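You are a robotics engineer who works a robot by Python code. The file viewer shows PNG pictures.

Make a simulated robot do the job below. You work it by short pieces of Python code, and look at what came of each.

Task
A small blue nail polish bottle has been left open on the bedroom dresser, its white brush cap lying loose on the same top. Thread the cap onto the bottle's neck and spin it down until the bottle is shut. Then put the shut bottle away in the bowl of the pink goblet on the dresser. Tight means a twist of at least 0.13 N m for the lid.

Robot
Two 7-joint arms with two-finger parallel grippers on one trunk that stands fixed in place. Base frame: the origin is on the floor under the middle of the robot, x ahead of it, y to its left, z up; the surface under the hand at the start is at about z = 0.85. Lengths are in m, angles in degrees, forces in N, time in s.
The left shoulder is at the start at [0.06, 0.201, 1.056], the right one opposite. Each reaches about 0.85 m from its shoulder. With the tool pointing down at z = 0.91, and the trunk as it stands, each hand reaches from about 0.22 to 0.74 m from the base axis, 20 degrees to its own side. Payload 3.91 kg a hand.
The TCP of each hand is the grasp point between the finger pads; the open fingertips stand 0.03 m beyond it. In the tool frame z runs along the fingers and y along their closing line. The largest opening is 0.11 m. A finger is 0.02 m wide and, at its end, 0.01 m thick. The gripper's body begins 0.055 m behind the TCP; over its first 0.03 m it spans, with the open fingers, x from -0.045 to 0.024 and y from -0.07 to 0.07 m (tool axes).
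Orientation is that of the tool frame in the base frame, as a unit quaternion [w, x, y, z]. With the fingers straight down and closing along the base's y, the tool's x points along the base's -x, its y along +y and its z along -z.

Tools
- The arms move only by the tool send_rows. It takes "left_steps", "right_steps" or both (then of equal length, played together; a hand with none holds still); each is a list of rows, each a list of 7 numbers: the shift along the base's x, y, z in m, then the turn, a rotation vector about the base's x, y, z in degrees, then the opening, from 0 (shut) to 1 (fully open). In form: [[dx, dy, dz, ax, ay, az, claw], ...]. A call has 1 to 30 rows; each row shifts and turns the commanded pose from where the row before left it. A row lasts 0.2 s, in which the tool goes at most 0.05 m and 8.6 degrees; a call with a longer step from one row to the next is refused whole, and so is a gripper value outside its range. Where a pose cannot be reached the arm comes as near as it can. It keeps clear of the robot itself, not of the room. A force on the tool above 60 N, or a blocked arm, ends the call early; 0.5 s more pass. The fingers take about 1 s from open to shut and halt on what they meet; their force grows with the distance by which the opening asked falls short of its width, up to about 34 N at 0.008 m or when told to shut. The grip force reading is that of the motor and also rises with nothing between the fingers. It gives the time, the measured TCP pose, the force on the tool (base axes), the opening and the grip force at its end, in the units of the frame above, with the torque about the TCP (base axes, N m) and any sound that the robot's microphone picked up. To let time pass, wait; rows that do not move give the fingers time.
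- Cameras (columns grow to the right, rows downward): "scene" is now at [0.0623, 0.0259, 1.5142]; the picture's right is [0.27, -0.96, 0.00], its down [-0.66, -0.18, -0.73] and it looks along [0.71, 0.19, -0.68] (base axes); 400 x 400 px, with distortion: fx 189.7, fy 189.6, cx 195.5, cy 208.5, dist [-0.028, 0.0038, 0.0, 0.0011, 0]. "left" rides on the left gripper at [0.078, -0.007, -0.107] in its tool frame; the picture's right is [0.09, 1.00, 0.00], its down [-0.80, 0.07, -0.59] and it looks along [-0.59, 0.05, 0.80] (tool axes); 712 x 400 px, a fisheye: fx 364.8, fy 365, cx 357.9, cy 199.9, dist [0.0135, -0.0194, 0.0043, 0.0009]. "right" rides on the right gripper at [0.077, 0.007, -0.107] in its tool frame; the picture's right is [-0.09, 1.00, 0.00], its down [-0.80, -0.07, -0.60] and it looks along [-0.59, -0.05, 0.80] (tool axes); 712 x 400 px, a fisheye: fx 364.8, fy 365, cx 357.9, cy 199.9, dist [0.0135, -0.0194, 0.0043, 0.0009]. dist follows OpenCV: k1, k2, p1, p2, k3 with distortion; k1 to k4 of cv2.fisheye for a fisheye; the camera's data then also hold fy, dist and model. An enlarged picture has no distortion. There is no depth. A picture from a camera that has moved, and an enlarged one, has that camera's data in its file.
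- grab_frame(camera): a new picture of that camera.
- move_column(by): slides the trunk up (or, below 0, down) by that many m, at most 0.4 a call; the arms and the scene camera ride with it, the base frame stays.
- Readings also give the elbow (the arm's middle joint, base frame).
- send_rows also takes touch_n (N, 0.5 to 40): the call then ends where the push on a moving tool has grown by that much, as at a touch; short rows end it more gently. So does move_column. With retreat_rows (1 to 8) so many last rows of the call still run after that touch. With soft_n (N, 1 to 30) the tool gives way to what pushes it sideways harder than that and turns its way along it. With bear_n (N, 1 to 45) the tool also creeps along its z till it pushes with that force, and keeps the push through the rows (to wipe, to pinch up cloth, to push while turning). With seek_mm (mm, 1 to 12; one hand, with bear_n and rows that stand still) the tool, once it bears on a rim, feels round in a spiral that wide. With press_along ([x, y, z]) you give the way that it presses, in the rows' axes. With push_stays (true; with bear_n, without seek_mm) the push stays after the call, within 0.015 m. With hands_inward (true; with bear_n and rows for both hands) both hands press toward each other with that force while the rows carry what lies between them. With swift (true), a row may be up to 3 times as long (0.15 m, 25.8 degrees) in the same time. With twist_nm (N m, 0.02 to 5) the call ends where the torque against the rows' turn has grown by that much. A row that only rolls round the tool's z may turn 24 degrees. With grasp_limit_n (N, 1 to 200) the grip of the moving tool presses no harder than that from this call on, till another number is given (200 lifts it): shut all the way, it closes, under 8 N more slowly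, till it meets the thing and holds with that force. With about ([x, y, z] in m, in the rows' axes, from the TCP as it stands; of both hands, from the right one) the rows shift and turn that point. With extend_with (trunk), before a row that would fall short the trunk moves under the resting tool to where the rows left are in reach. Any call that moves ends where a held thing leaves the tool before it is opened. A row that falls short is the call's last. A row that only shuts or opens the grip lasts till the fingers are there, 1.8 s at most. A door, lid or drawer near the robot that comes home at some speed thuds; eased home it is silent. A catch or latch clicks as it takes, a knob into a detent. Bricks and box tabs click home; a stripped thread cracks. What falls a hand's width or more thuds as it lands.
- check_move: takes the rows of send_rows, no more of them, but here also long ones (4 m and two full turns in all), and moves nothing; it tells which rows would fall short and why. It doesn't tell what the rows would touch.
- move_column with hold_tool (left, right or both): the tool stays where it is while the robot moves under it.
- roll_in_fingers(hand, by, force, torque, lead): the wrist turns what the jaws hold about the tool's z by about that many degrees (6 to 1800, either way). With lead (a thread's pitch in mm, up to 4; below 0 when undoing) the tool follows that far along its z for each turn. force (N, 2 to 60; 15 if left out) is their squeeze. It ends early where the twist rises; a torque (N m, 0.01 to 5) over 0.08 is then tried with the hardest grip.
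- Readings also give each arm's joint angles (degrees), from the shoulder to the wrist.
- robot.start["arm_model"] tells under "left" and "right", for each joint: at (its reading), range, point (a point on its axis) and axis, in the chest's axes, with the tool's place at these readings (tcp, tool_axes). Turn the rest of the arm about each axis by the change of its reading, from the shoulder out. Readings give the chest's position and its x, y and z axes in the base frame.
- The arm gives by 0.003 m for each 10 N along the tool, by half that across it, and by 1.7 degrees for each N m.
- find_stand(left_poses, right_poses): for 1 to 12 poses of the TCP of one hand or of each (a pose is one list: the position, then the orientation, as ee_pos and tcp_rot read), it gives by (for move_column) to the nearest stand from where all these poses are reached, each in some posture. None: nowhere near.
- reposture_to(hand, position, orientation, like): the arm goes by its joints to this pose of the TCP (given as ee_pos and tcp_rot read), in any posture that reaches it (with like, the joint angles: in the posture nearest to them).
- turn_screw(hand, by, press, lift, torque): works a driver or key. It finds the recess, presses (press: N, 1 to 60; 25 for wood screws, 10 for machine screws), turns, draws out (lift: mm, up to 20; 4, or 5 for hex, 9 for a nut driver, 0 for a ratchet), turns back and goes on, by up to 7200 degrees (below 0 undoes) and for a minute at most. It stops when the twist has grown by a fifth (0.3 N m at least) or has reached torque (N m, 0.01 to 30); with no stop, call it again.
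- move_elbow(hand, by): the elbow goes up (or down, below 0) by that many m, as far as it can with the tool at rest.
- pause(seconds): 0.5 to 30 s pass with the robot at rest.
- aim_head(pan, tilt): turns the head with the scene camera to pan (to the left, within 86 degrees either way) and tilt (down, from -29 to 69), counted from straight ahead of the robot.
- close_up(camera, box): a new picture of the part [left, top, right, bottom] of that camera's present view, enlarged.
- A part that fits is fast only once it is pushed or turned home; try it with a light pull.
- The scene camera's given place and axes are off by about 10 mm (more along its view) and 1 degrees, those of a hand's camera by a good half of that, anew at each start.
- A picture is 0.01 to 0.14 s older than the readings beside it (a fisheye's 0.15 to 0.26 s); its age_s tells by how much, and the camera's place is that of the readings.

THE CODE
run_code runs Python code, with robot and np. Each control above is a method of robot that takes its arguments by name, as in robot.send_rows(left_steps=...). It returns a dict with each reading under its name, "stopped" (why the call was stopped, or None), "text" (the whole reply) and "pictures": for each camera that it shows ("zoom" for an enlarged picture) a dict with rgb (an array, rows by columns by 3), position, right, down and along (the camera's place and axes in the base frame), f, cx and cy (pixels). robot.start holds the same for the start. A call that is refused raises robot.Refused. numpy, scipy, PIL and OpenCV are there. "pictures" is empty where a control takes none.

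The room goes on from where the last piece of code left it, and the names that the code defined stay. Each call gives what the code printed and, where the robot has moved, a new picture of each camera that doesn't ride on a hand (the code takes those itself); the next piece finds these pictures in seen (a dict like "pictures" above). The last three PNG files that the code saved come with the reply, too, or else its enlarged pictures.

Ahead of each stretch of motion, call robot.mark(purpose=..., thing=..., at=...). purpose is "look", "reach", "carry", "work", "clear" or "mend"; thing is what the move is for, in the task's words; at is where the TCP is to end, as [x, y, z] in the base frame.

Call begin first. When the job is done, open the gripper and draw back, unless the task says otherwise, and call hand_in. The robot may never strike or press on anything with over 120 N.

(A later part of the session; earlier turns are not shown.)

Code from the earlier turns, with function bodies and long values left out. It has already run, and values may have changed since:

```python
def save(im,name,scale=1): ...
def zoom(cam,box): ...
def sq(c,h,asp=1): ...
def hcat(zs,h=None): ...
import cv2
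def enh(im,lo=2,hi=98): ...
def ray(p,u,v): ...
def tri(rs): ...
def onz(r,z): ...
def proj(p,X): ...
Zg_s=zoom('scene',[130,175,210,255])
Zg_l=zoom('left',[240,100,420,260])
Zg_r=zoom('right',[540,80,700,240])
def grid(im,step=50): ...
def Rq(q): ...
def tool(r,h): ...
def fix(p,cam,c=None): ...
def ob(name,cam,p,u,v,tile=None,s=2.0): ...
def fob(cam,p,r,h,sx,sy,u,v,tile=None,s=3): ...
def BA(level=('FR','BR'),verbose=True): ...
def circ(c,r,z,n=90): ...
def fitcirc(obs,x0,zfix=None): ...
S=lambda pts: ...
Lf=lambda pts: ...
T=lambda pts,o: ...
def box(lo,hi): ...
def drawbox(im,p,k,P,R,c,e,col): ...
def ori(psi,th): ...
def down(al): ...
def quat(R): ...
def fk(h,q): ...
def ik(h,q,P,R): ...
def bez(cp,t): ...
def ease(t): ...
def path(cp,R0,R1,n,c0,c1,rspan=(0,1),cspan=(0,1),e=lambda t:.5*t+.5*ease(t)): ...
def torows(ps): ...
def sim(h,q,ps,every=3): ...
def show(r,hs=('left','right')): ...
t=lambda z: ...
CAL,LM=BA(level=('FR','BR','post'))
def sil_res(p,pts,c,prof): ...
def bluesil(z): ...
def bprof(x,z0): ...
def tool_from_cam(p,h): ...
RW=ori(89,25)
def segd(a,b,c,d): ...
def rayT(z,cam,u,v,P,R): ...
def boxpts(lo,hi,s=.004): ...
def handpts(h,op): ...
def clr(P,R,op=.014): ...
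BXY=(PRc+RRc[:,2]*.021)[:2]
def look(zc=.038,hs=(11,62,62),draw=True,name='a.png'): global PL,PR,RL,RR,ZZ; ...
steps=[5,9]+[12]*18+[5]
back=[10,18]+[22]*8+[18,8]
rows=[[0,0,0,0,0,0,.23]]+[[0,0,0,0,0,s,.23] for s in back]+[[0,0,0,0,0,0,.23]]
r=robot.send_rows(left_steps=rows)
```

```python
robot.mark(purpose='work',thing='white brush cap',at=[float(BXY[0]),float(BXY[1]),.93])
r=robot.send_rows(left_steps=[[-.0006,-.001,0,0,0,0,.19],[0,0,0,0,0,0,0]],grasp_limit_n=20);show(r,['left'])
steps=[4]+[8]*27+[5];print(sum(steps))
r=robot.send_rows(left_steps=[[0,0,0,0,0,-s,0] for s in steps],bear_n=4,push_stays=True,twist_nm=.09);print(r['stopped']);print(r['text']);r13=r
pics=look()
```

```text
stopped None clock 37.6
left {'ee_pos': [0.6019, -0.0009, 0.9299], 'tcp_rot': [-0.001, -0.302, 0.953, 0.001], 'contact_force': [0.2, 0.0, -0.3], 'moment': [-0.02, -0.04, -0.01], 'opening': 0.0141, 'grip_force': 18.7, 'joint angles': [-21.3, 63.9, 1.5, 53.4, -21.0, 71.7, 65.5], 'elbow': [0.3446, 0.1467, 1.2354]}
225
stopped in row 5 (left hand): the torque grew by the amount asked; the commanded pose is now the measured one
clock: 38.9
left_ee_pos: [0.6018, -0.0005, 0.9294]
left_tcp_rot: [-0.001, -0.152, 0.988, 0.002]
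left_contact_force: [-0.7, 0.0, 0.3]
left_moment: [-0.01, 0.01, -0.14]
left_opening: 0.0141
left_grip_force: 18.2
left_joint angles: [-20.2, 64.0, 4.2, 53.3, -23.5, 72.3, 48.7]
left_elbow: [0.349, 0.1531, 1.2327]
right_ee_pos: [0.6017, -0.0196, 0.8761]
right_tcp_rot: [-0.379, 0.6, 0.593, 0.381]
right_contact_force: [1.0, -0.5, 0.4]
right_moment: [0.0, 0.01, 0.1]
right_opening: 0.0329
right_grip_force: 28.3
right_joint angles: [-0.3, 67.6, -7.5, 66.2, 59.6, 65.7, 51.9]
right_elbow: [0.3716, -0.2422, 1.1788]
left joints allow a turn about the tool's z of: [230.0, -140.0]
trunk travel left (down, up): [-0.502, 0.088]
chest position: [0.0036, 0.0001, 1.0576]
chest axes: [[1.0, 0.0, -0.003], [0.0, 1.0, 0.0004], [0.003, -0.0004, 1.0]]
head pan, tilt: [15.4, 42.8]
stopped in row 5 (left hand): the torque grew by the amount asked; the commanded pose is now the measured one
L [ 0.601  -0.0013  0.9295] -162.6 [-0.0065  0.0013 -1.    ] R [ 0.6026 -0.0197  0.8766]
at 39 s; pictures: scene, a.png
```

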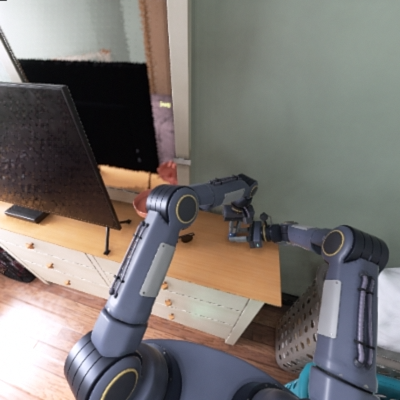

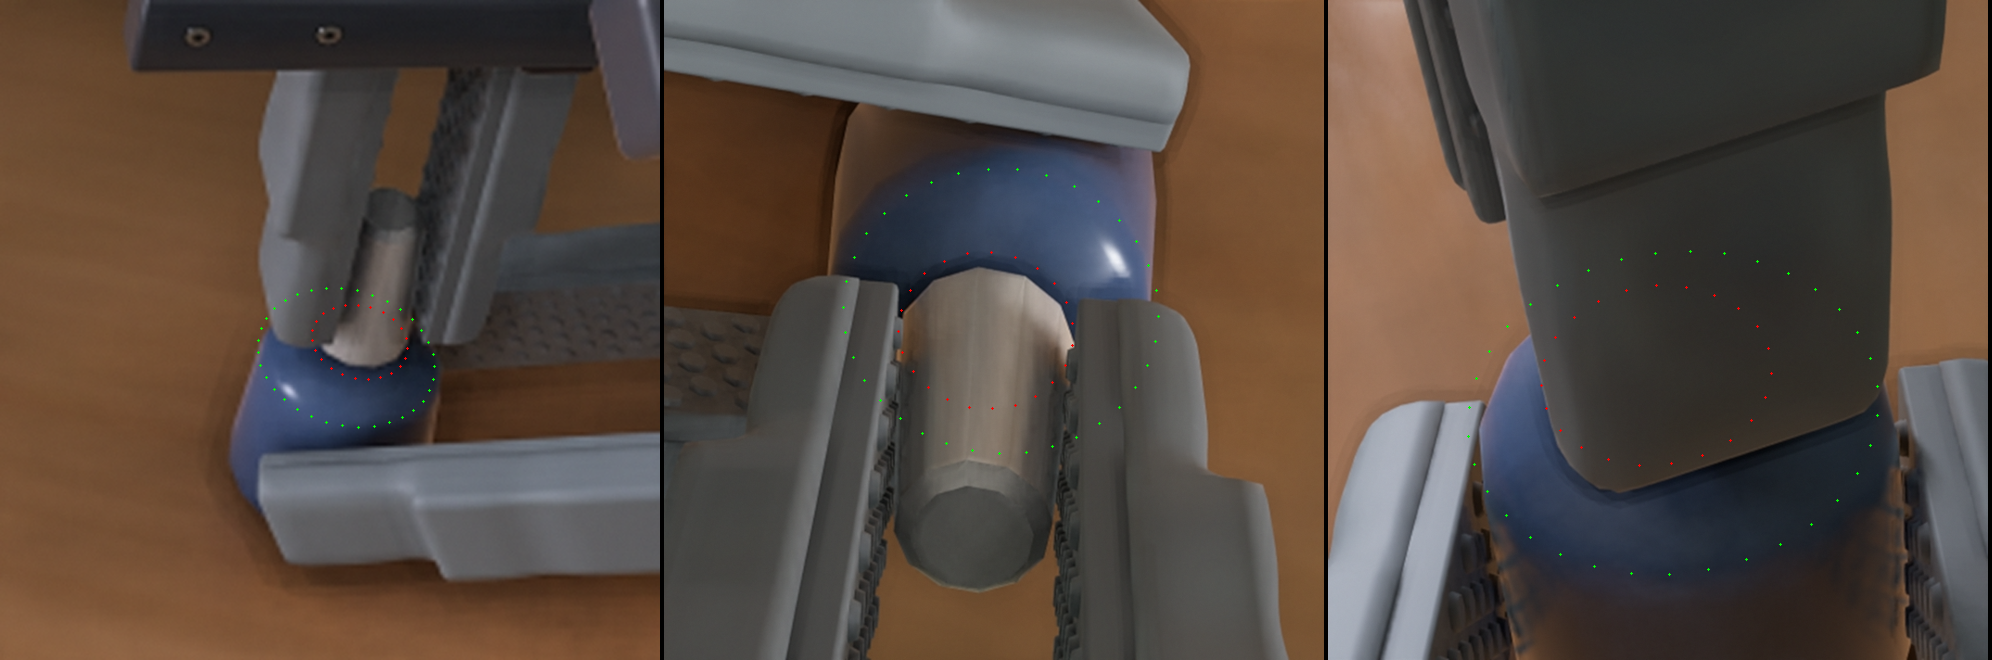

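```python
def tq(r):
    lm=np.array(r['left_moment']);rm=np.array(r['right_moment']);f=np.array(r.get('right_mean force',r['right_contact_force']))
    rz=rm[2]-np.cross([0,.019,-.009],f)[2]
    al=np.degrees(np.arctan2(*Rq(r['left_tcp_rot'])[[1,0],0]))%360
    print('alpha %.1f  left Mz %.2f  right Mz %.2f  z %.4f'%(al,lm[2],rz,r['left_ee_pos'][2]),'F',r['left_contact_force'],'grip',r['left_grip_force'],r['stopped'],[l for l in r['text'].split('\n') if 'sound' in l or 'crack' in l or 'click' in l or 'hear' in l])
    return (lm[2]-rz)/2
tq(r)
robot.mark(purpose='work',thing='white brush cap',at=[float(BXY[0]),float(BXY[1]),.929])
r=robot.send_rows(left_steps=[[0,0,0,0,0,-1,0]]*3,grasp_limit_n=28);print(tq(r))
```

```text
alpha 197.5  left Mz -0.14  right Mz 0.12  z 0.9294 F [-0.7, 0.0, 0.3] grip 18.2 stopped in row 5 (left hand): the torque grew by the amount asked; the commanded pose is now the measured one []
alpha 194.7  left Mz 0.17  right Mz -0.17  z 0.9294 F [0.0, -0.5, 1.6] grip 33.4 None []
0.17210000000000003
at 40 s; pictures: scene
```

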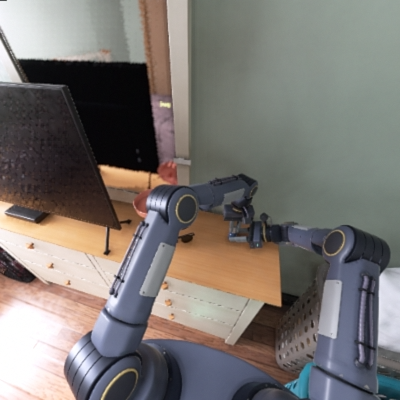

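```python
r=robot.pause(seconds=.5);print(tq(r));show(r)
pics=look(draw=False,hs=(9,45,62))
```

```text
alpha 194.6  left Mz 0.14  right Mz -0.19  z 0.9294 F [0.6, -0.5, 2.8] grip 33.4 None []
0.16256500000000002
stopped None clock 40.5
left {'ee_pos': [0.6021, -0.001, 0.9294], 'tcp_rot': [-0.003, -0.127, 0.992, 0.001], 'contact_force': [0.6, -0.5, 2.8], 'mean force': [0.72, -0.61, 2.18], 'moment': [0.0, -0.03, 0.14], 'opening': 0.0138, 'grip_force': 33.4, 'joint angles': [-19.9, 64.2, 4.7, 53.0, -23.8, 72.5, 46.1], 'elbow': [0.3465, 0.1536, 1.2319]}
right {'ee_pos': [0.6021, -0.0191, 0.8766], 'tcp_rot': [-0.377, 0.605, 0.589, 0.383], 'contact_force': [-1.2, 1.3, 0.0], 'mean force': [-0.27, 0.09, -0.77], 'moment': [-0.06, 0.03, -0.18], 'opening': 0.0329, 'grip_force': 27.7, 'joint angles': [-0.2, 67.3, -7.4, 67.0, 60.0, 64.9, 51.7], 'elbow': [0.3706, -0.2436, 1.1796]}
L [ 0.603  -0.0017  0.9295] -165.3 [-0.0078  0.0029 -1.    ] R [ 0.6005 -0.02    0.8759]
at 40 s; pictures: scene, a.png
```

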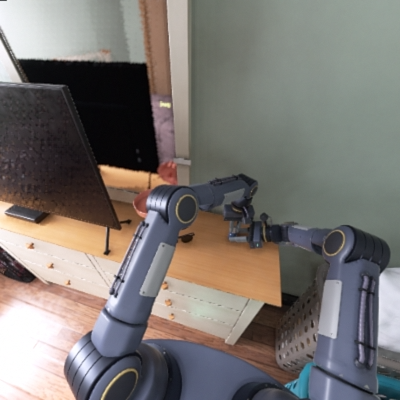

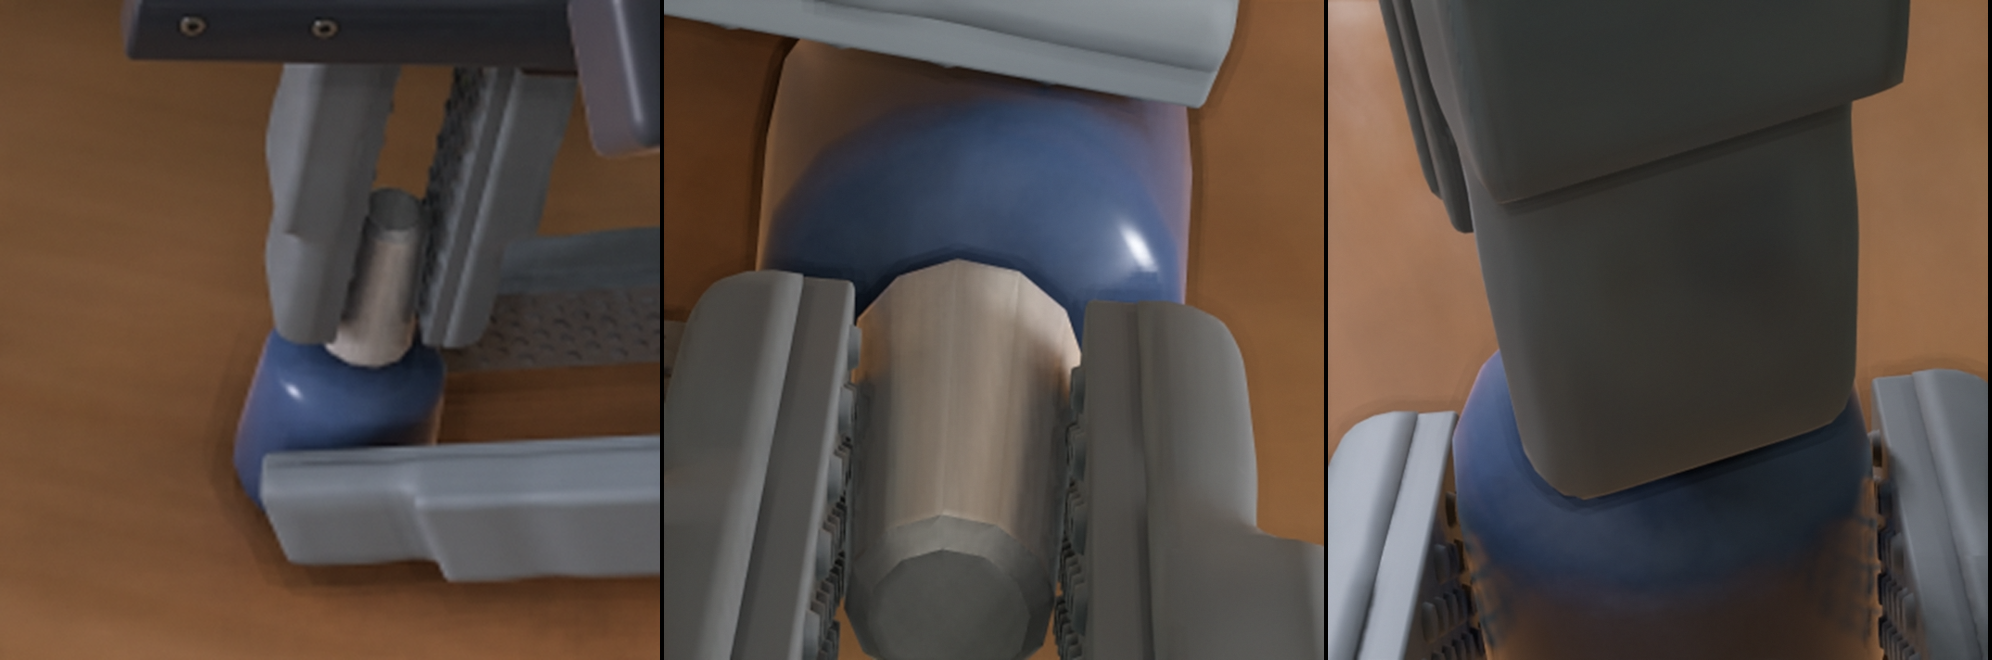

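```python
robot.mark(purpose='work',thing='white brush cap',at=[float(BXY[0]),float(BXY[1]),.929])
r=robot.send_rows(left_steps=[[0,0,0,0,0,-.7,0]]*2+[[0,0,0,0,0,0,0]]*2);print(tq(r));show(r);r14=r
pics=look(draw=False,hs=(9,45,62))
```

```text
alpha 193.4  left Mz 0.19  right Mz -0.22  z 0.9295 F [-0.3, 0.1, 0.2] grip 33.7 None []
0.20488
stopped None clock 41.3
left {'ee_pos': [0.602, -0.0006, 0.9295], 'tcp_rot': [-0.002, -0.117, 0.993, 0.001], 'contact_force': [-0.3, 0.1, 0.2], 'mean force': [0.12, 0.35, 0.43], 'moment': [-0.02, -0.04, 0.19], 'opening': 0.0138, 'grip_force': 33.7, 'joint angles': [-19.9, 64.1, 4.8, 53.2, -24.1, 72.4, 45.1], 'elbow': [0.3455, 0.1533, 1.233]}
right {'ee_pos': [0.6022, -0.0187, 0.8767], 'tcp_rot': [-0.378, 0.604, 0.589, 0.383], 'contact_force': [0.1, -0.6, -1.5], 'mean force': [-1.04, 0.1, -0.55], 'moment': [-0.01, 0.0, -0.2], 'opening': 0.0329, 'grip_force': 27.5, 'joint angles': [-0.3, 67.4, -7.4, 66.8, 59.9, 65.2, 51.9], 'elbow': [0.3733, -0.2454, 1.1804]}
L [ 0.6024 -0.0011  0.93  ] -166.6 [-0.0049  0.0029 -1.    ] R [ 0.602  -0.0197  0.8771]
at 41 s; pictures: scene, a.png
```

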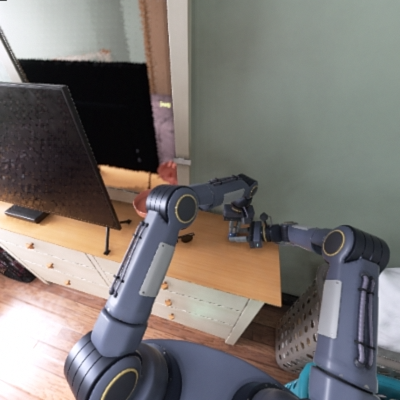

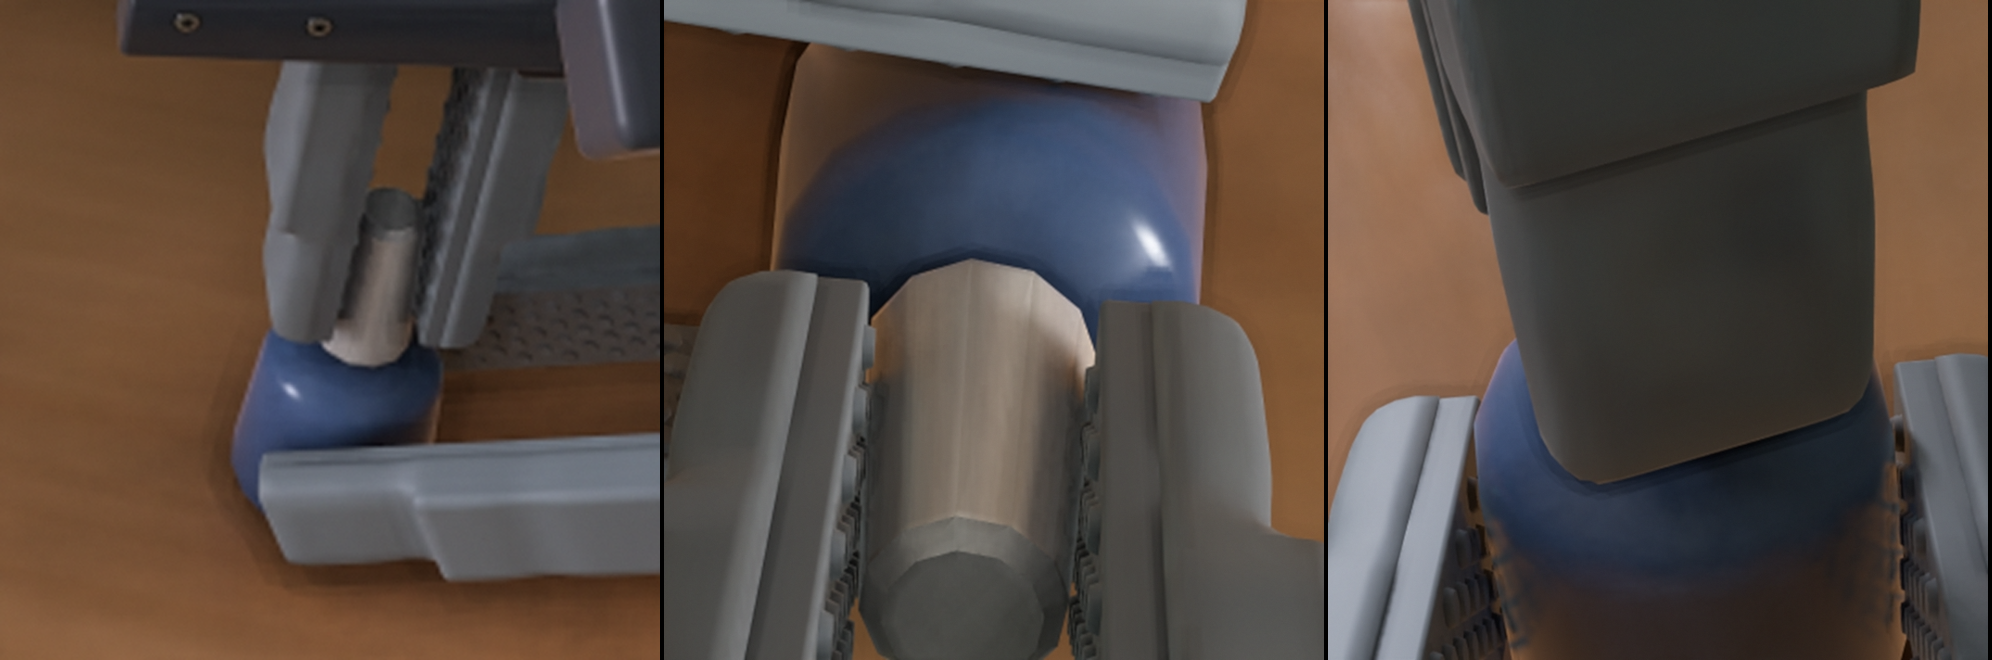

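```python
PR0=np.array([.602,-.019,.8768]);END=np.array([.575,-.14,.95])
ps=path([PR0,PR0+[0,-.06,.02],END],RW,RW,7,.55,.8)
rowsR=[[0,0,0,0,0,0,.55]]+torows(ps)
print(robot.check_move(right_steps=rowsR)['text'])
robot.mark(purpose='clear',thing='blue nail polish bottle',at=END.tolist())
r=robot.send_rows(right_steps=rowsR);show(r);r15=r
R8=robot.grab_frame(camera='right')['pictures']['right'];L8=robot.grab_frame(camera='left')['pictures']['left']
save(np.vstack([L8['rgb'],R8['rgb']]),'b.png',1.3)
o,d=ray(fix(seen['scene'],'scene'),67,87);print('TV corner',o+d*(.46-o[0])/d[0])
gs=fix(Zg_s,'scene');gl=fix(Zg_l,'left');gr=fix(Zg_r,'right');k=400/712
print('rim',fitcirc([(gs,S([(37,250),(240,117),(387,220),(185,348),(100,330),(330,305),(120,140)])),(gl,Lf([(951,480),(1165,325),(1371,485),(1020,372),(1300,372)])),(gr,[(526,370),(450,317),(170,515),(250,572)])],[.55,.3,.07,1.0])[0])
print('floor',fitcirc([(gs,S([(165,325),(235,284),(295,305)])),(gl,Lf([(1085,405),(1162,461),(1243,405)])),(gr,[(311,375),(220,441),(280,415)])],[.55,.3,.03,.95])[0])
G=np.array([.5545,.325]);P0=np.array([.602,-.0008,.9295]);R0_=down(193.4);HG=np.r_[G,1.125];RG=down(185)
ps=path([P0,P0+[0,0,.13],[.56,.08,1.17],[G[0],G[1]-.03,1.19],HG],R0_,RG,16,0,0)
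rowsL=torows(ps);sim('left',r['left_joint angles'],ps,2)
print(robot.check_move(left_steps=rowsL+[[0,0,-.1,0,0,0,0]])['text'])
```

```text
rows 7 max step 0.0259 0.0
every row is in reach
stopped None clock 44.7
left {'ee_pos': [0.6021, -0.001, 0.9296], 'tcp_rot': [-0.002, -0.113, 0.994, 0.002], 'contact_force': [-0.2, 0.4, 0.8], 'moment': [-0.03, 0.01, 0.01], 'opening': 0.0138, 'grip_force': 34.0, 'joint angles': [-19.9, 64.1, 4.9, 53.1, -24.1, 72.5, 44.7], 'elbow': [0.3466, 0.159, 1.2334]}
right {'ee_pos': [0.5749, -0.1405, 0.9506], 'tcp_rot': [-0.378, 0.603, 0.588, 0.384], 'contact_force': [-0.6, 0.0, 0.1], 'moment': [0.0, 0.03, -0.02], 'opening': 0.088, 'grip_force': 0.2, 'joint angles': [7.6, 52.9, -10.5, 73.0, 53.8, 77.2, 52.4], 'elbow': [0.3259, -0.3058, 1.2359]}
TV corner [0.46       0.43402331 1.42355304]
rim [0.5546 0.325  0.0757 1.029 ]
floor [0.5542 0.3252 0.0323 0.9617]
rows 16 max step 0.0365 0.65
0 [ 0.602 -0.001  0.93 ] [-20.  65.   5.  52. -24.  73.  45.] elb [0.35 0.15 1.23] wr [ 0.6  -0.    1.13] 0.0001
2 [0.601 0.002 0.969] [-21.  62.   5.  50. -24.  77.  43.] elb [0.34 0.16 1.24] wr [0.6  0.   1.17] 0.0
4 [0.595 0.018 1.022] [-21.  57.   6.  49. -23.  83.  41.] elb [0.32 0.17 1.26] wr [0.59 0.02 1.23] 0.0
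6 [0.585 0.053 1.077] [-20.  51.   6.  49. -23.  89.  37.] elb [0.31 0.19 1.29] wr [0.58 0.05 1.28] 0.0
8 [0.574 0.109 1.121] [-16.  44.   7.  50. -23.  93.  31.] elb [0.28 0.22 1.31] wr [0.57 0.11 1.33] 0.0
10 [0.565 0.175 1.149] [-11.  38.   6.  51. -23.  96.  23.] elb [0.26 0.25 1.32] wr [0.56 0.17 1.35] 0.0
12 [0.558 0.241 1.158] [ -5.  35.   6.  51. -23.  97.  14.] elb [0.25 0.28 1.32] wr [0.56 0.24 1.36] 0.0
14 [0.555 0.295 1.149] [  1.  33.   5.  51. -23.  96.   7.] elb [0.25 0.3  1.32] wr [0.56 0.3  1.35] 0.0
16 [0.554 0.325 1.125] [  5.  33.   5.  54. -23.  92.   3.] elb [0.24 0.31 1.32] wr [0.55 0.33 1.33] 0.0
every row is in reach
at 45 s; pictures: scene, b.png
```

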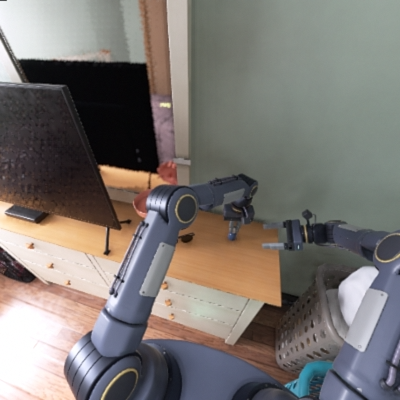

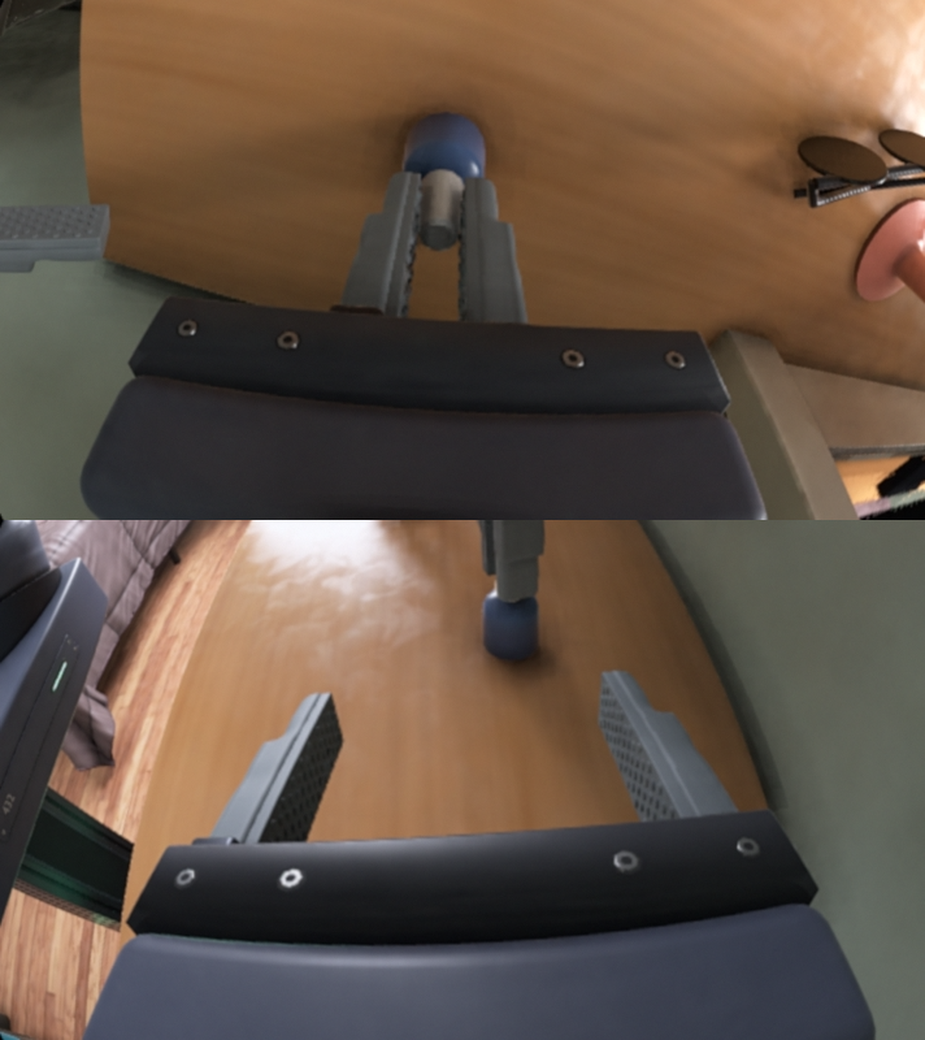

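```python
p=fix(L8,'left');print('goblet base edge',[np.hypot(*(onz(ray(p,u/1.3,v/1.3),.855)[:2]-G)).round(4) for u,v in((857,280),(880,228),(915,200),(875,300))])
robot.mark(purpose='carry',thing='shut nail polish bottle',at=[G[0],G[1],1.036])
r=robot.send_rows(left_steps=rowsL+[[0,0,0,0,0,0,0]]);show(r,['left']);r16=r
L9=robot.grab_frame(camera='left')['pictures']['left'];PL,RL=tool_from_cam(L9,'left');print(PL)
p=fix(L9,'left');im=cv2.resize(L9['rgb'],None,fx=2,fy=2,interpolation=cv2.INTER_CUBIC)
for rr,zz in((.0757,1.029),(.037,.985),(.0323,.9617)):
    for u in proj(p,circ(G,rr,zz,60))*2: cv2.circle(im,(int(u[0]),int(u[1])),1,(0,255,0),-1)
save(im,'a.png')
```

```text
goblet base edge [np.float64(0.0459), np.float64(0.046), np.float64(0.0457), np.float64(0.0444)]
stopped None clock 48.7
left {'ee_pos': [0.555, 0.3241, 1.1253], 'tcp_rot': [-0.003, -0.042, 0.999, 0.002], 'contact_force': [0.0, 0.0, -1.7], 'moment': [-0.03, 0.02, -0.01], 'opening': 0.0138, 'grip_force': 34.0, 'joint angles': [5.3, 32.4, 5.4, 55.2, -23.3, 92.3, 3.1], 'elbow': [0.2405, 0.3124, 1.3231]}
[0.55473223 0.32589923 1.12523517]
at 49 s; pictures: scene, a.png
```

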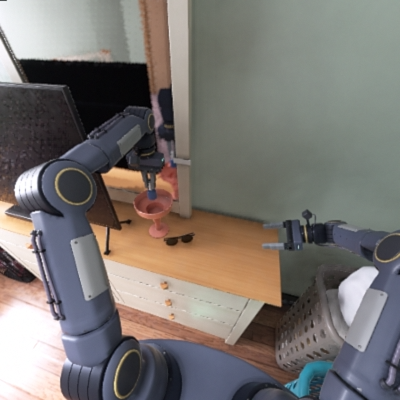

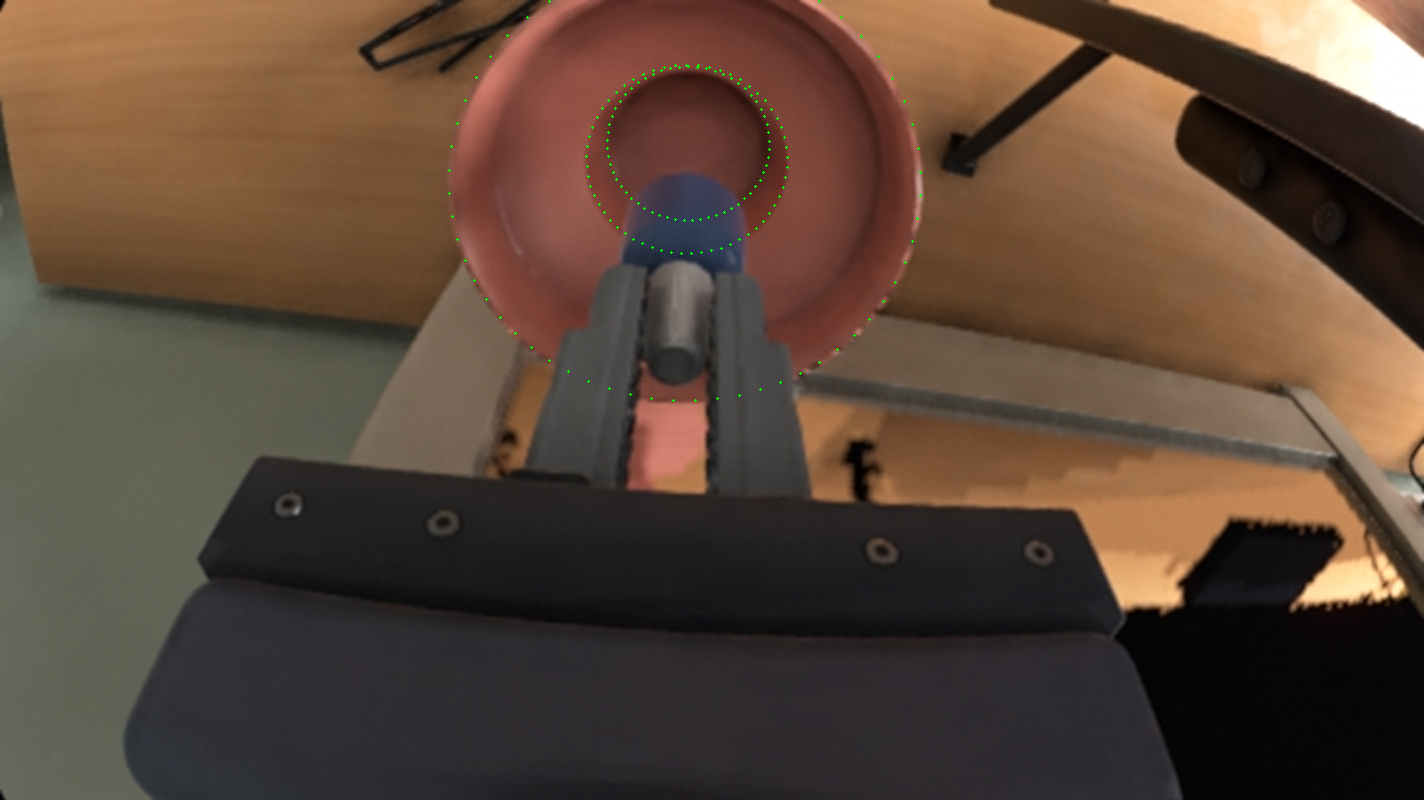

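```python
robot.mark(purpose='carry',thing='shut nail polish bottle',at=[G[0],G[1],1.036])
r=robot.send_rows(left_steps=[[0,0,-s,0,0,0,0] for s in(.012,.018,.015,.007)]);show(r,['left'])
r=robot.send_rows(left_steps=[[0,0,-s,0,0,0,0] for s in[.005]*5+[.0025]*11],touch_n=2.5);show(r,['left']);r17=r
print('bottle bottom z',r['left_ee_pos'][2]-.0788)
Zs=zoom('scene',sq((152,203),24));Zl=zoom('left',sq((343,140),120))
save(hcat([cv2.resize(Zs['rgb'],(712,712),interpolation=cv2.INTER_CUBIC),Zl['rgb']]),'a.png')
```

```text
stopped None clock 49.9
left {'ee_pos': [0.5533, 0.3263, 1.073], 'tcp_rot': [-0.004, -0.042, 0.999, 0.002], 'contact_force': [-0.4, -0.6, -0.8], 'moment': [-0.02, 0.0, 0.01], 'opening': 0.0138, 'grip_force': 34.3, 'joint angles': [7.3, 32.9, 4.8, 63.4, -23.1, 83.4, 4.2], 'elbow': [0.2422, 0.3195, 1.3156]}
stopped stopped in row 11 (left hand): the force on the tool changed by as much as was asked; the commanded pose now lies on the row's line, as far along as the tool got clock 52.6
left {'ee_pos': [0.5523, 0.3246, 1.0382], 'tcp_rot': [-0.003, -0.041, 0.999, 0.003], 'contact_force': [-0.5, 0.5, -0.6], 'moment': [0.01, 0.02, 0.01], 'opening': 0.0138, 'grip_force': 34.4, 'joint angles': [8.3, 34.0, 4.3, 67.7, -23.2, 77.9, 4.9], 'elbow': [0.2477, 0.3227, 1.311]}
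bottle bottom z 0.9594
at 53 s; pictures: scene, a.png
```

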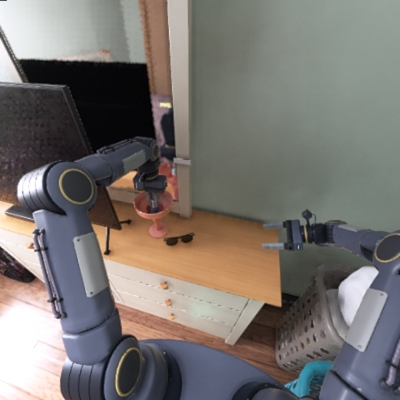

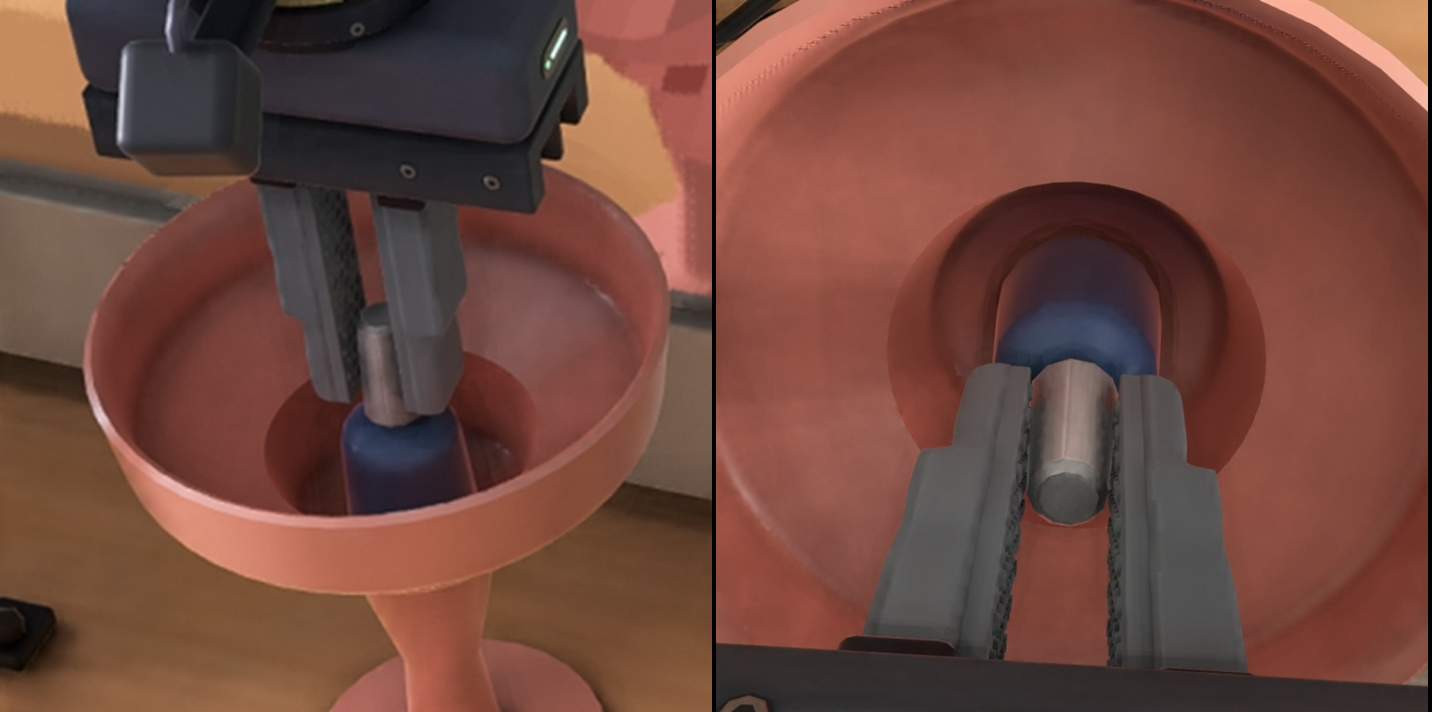

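```python
P0=np.array(r['left_ee_pos']);END=np.array([.45,.25,1.19])
ps=path([P0,P0+[0,0,.09],P0+[-.01,-.005,.14],END],RG,RG,9,.38,.7,cspan=(.45,1))
rowsL=[[0,0,0,0,0,0,.38]]+torows(ps)+[[0,0,0,0,0,0,.7]]
for p_,_,c in ps: print(p_.round(3),round(c,2))
print(robot.check_move(left_steps=rowsL)['text'])
robot.mark(purpose='clear',thing='shut nail polish bottle',at=END.tolist())
r=robot.send_rows(left_steps=rowsL);print(r['text']);r18=r
L10=robot.grab_frame(camera='left')['pictures']['left'];p=fix(L10,'left');im=cv2.resize(L10['rgb'],None,fx=2,fy=2,interpolation=cv2.INTER_CUBIC)
for rr,zz in((.0757,1.029),(.045,.855)):
    for u in proj(p,circ(G,rr,zz,60))*2: cv2.circle(im,(int(u[0]),int(u[1])),1,(0,255,0),-1)
for n in('g1','g2','g3','g4'):
    u=proj(p,LM[n])[0]*2;cv2.circle(im,(int(u[0]),int(u[1])),3,(0,255,0),-1)
save(im,'b.png')
Zs=zoom('scene',sq((160,212),40));Zs2=zoom('scene',sq((153,203),14))
save(hcat([cv2.resize(z['rgb'],(712,712),interpolation=cv2.INTER_CUBIC) for z in(Zs,Zs2)]),'a.png')
```

```text
rows 9 max step 0.0315 0.0
[0.552 0.325 1.038] 0.38
[0.552 0.325 1.055] 0.38
[0.551 0.324 1.078] 0.38
[0.548 0.322 1.106] 0.38
[0.54  0.316 1.135] 0.38
[0.524 0.305 1.159] 0.44
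[0.503 0.289 1.175] 0.51
[0.481 0.274 1.184] 0.57
[0.463 0.26  1.188] 0.64
[0.45 0.25 1.19] 0.7
every row is in reach
clock: 55.6
left_ee_pos: [0.4541, 0.2491, 1.1891]
left_tcp_rot: [0.0, -0.04, 0.999, 0.004]
left_contact_force: [0.3, 0.1, -0.2]
left_moment: [0.01, 0.02, 0.01]
left_opening: 0.0774
left_grip_force: 0.1
left_joint angles: [-5.0, 14.6, 7.2, 74.4, -21.9, 95.1, 15.4]
left_elbow: [0.1477, 0.3072, 1.3706]
right_ee_pos: [0.5753, -0.1403, 0.9507]
right_tcp_rot: [-0.378, 0.604, 0.588, 0.383]
right_contact_force: [0.3, -0.1, 0.3]
right_moment: [0.02, -0.01, 0.01]
right_opening: 0.088
right_grip_force: 0.0
right_joint angles: [7.7, 53.1, -10.5, 72.7, 53.8, 77.2, 52.4]
right_elbow: [0.3294, -0.3041, 1.2365]
left joints allow a turn about the tool's z of: [190.0, -160.0]
trunk travel left (down, up): [-0.502, 0.088]
chest position: [0.0026, -0.0007, 1.0576]
chest axes: [[1.0, 0.0, -0.0023], [0.0, 1.0, 0.0], [0.0023, 0.0, 1.0]]
head pan, tilt: [15.4, 42.8]
at 56 s; pictures: scene, b.png, a.png
```

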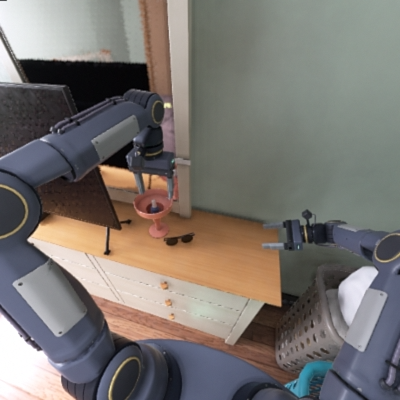

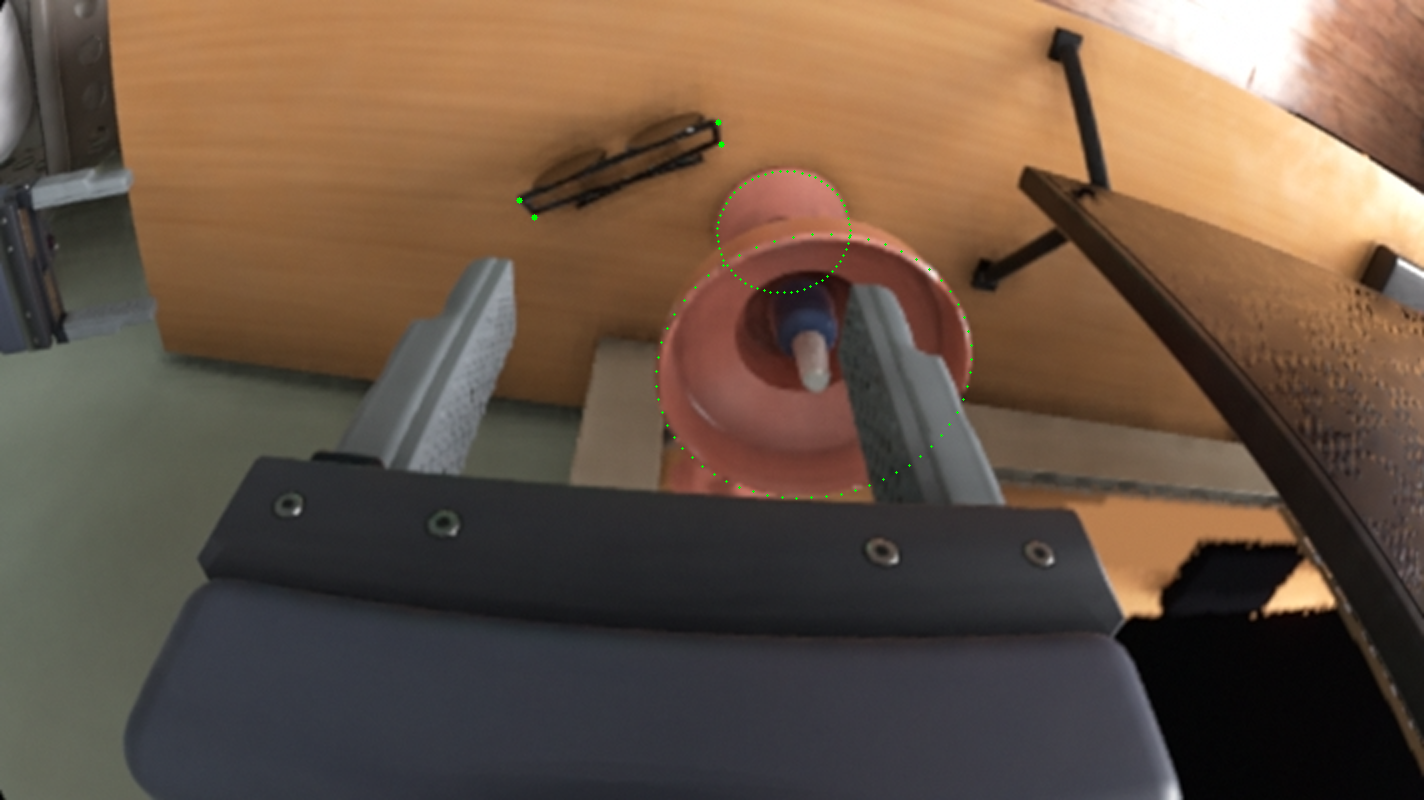

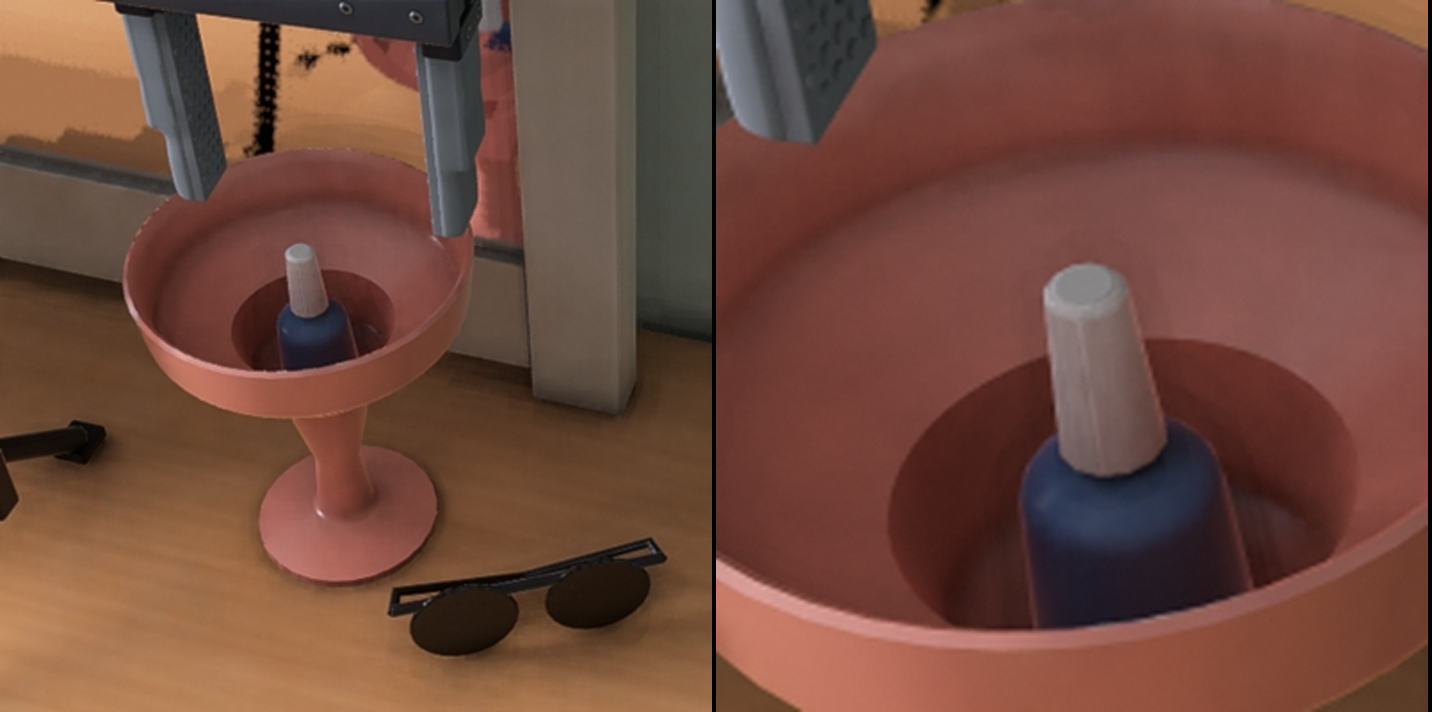

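Request:
hand_in()

```text
Handed in.
```

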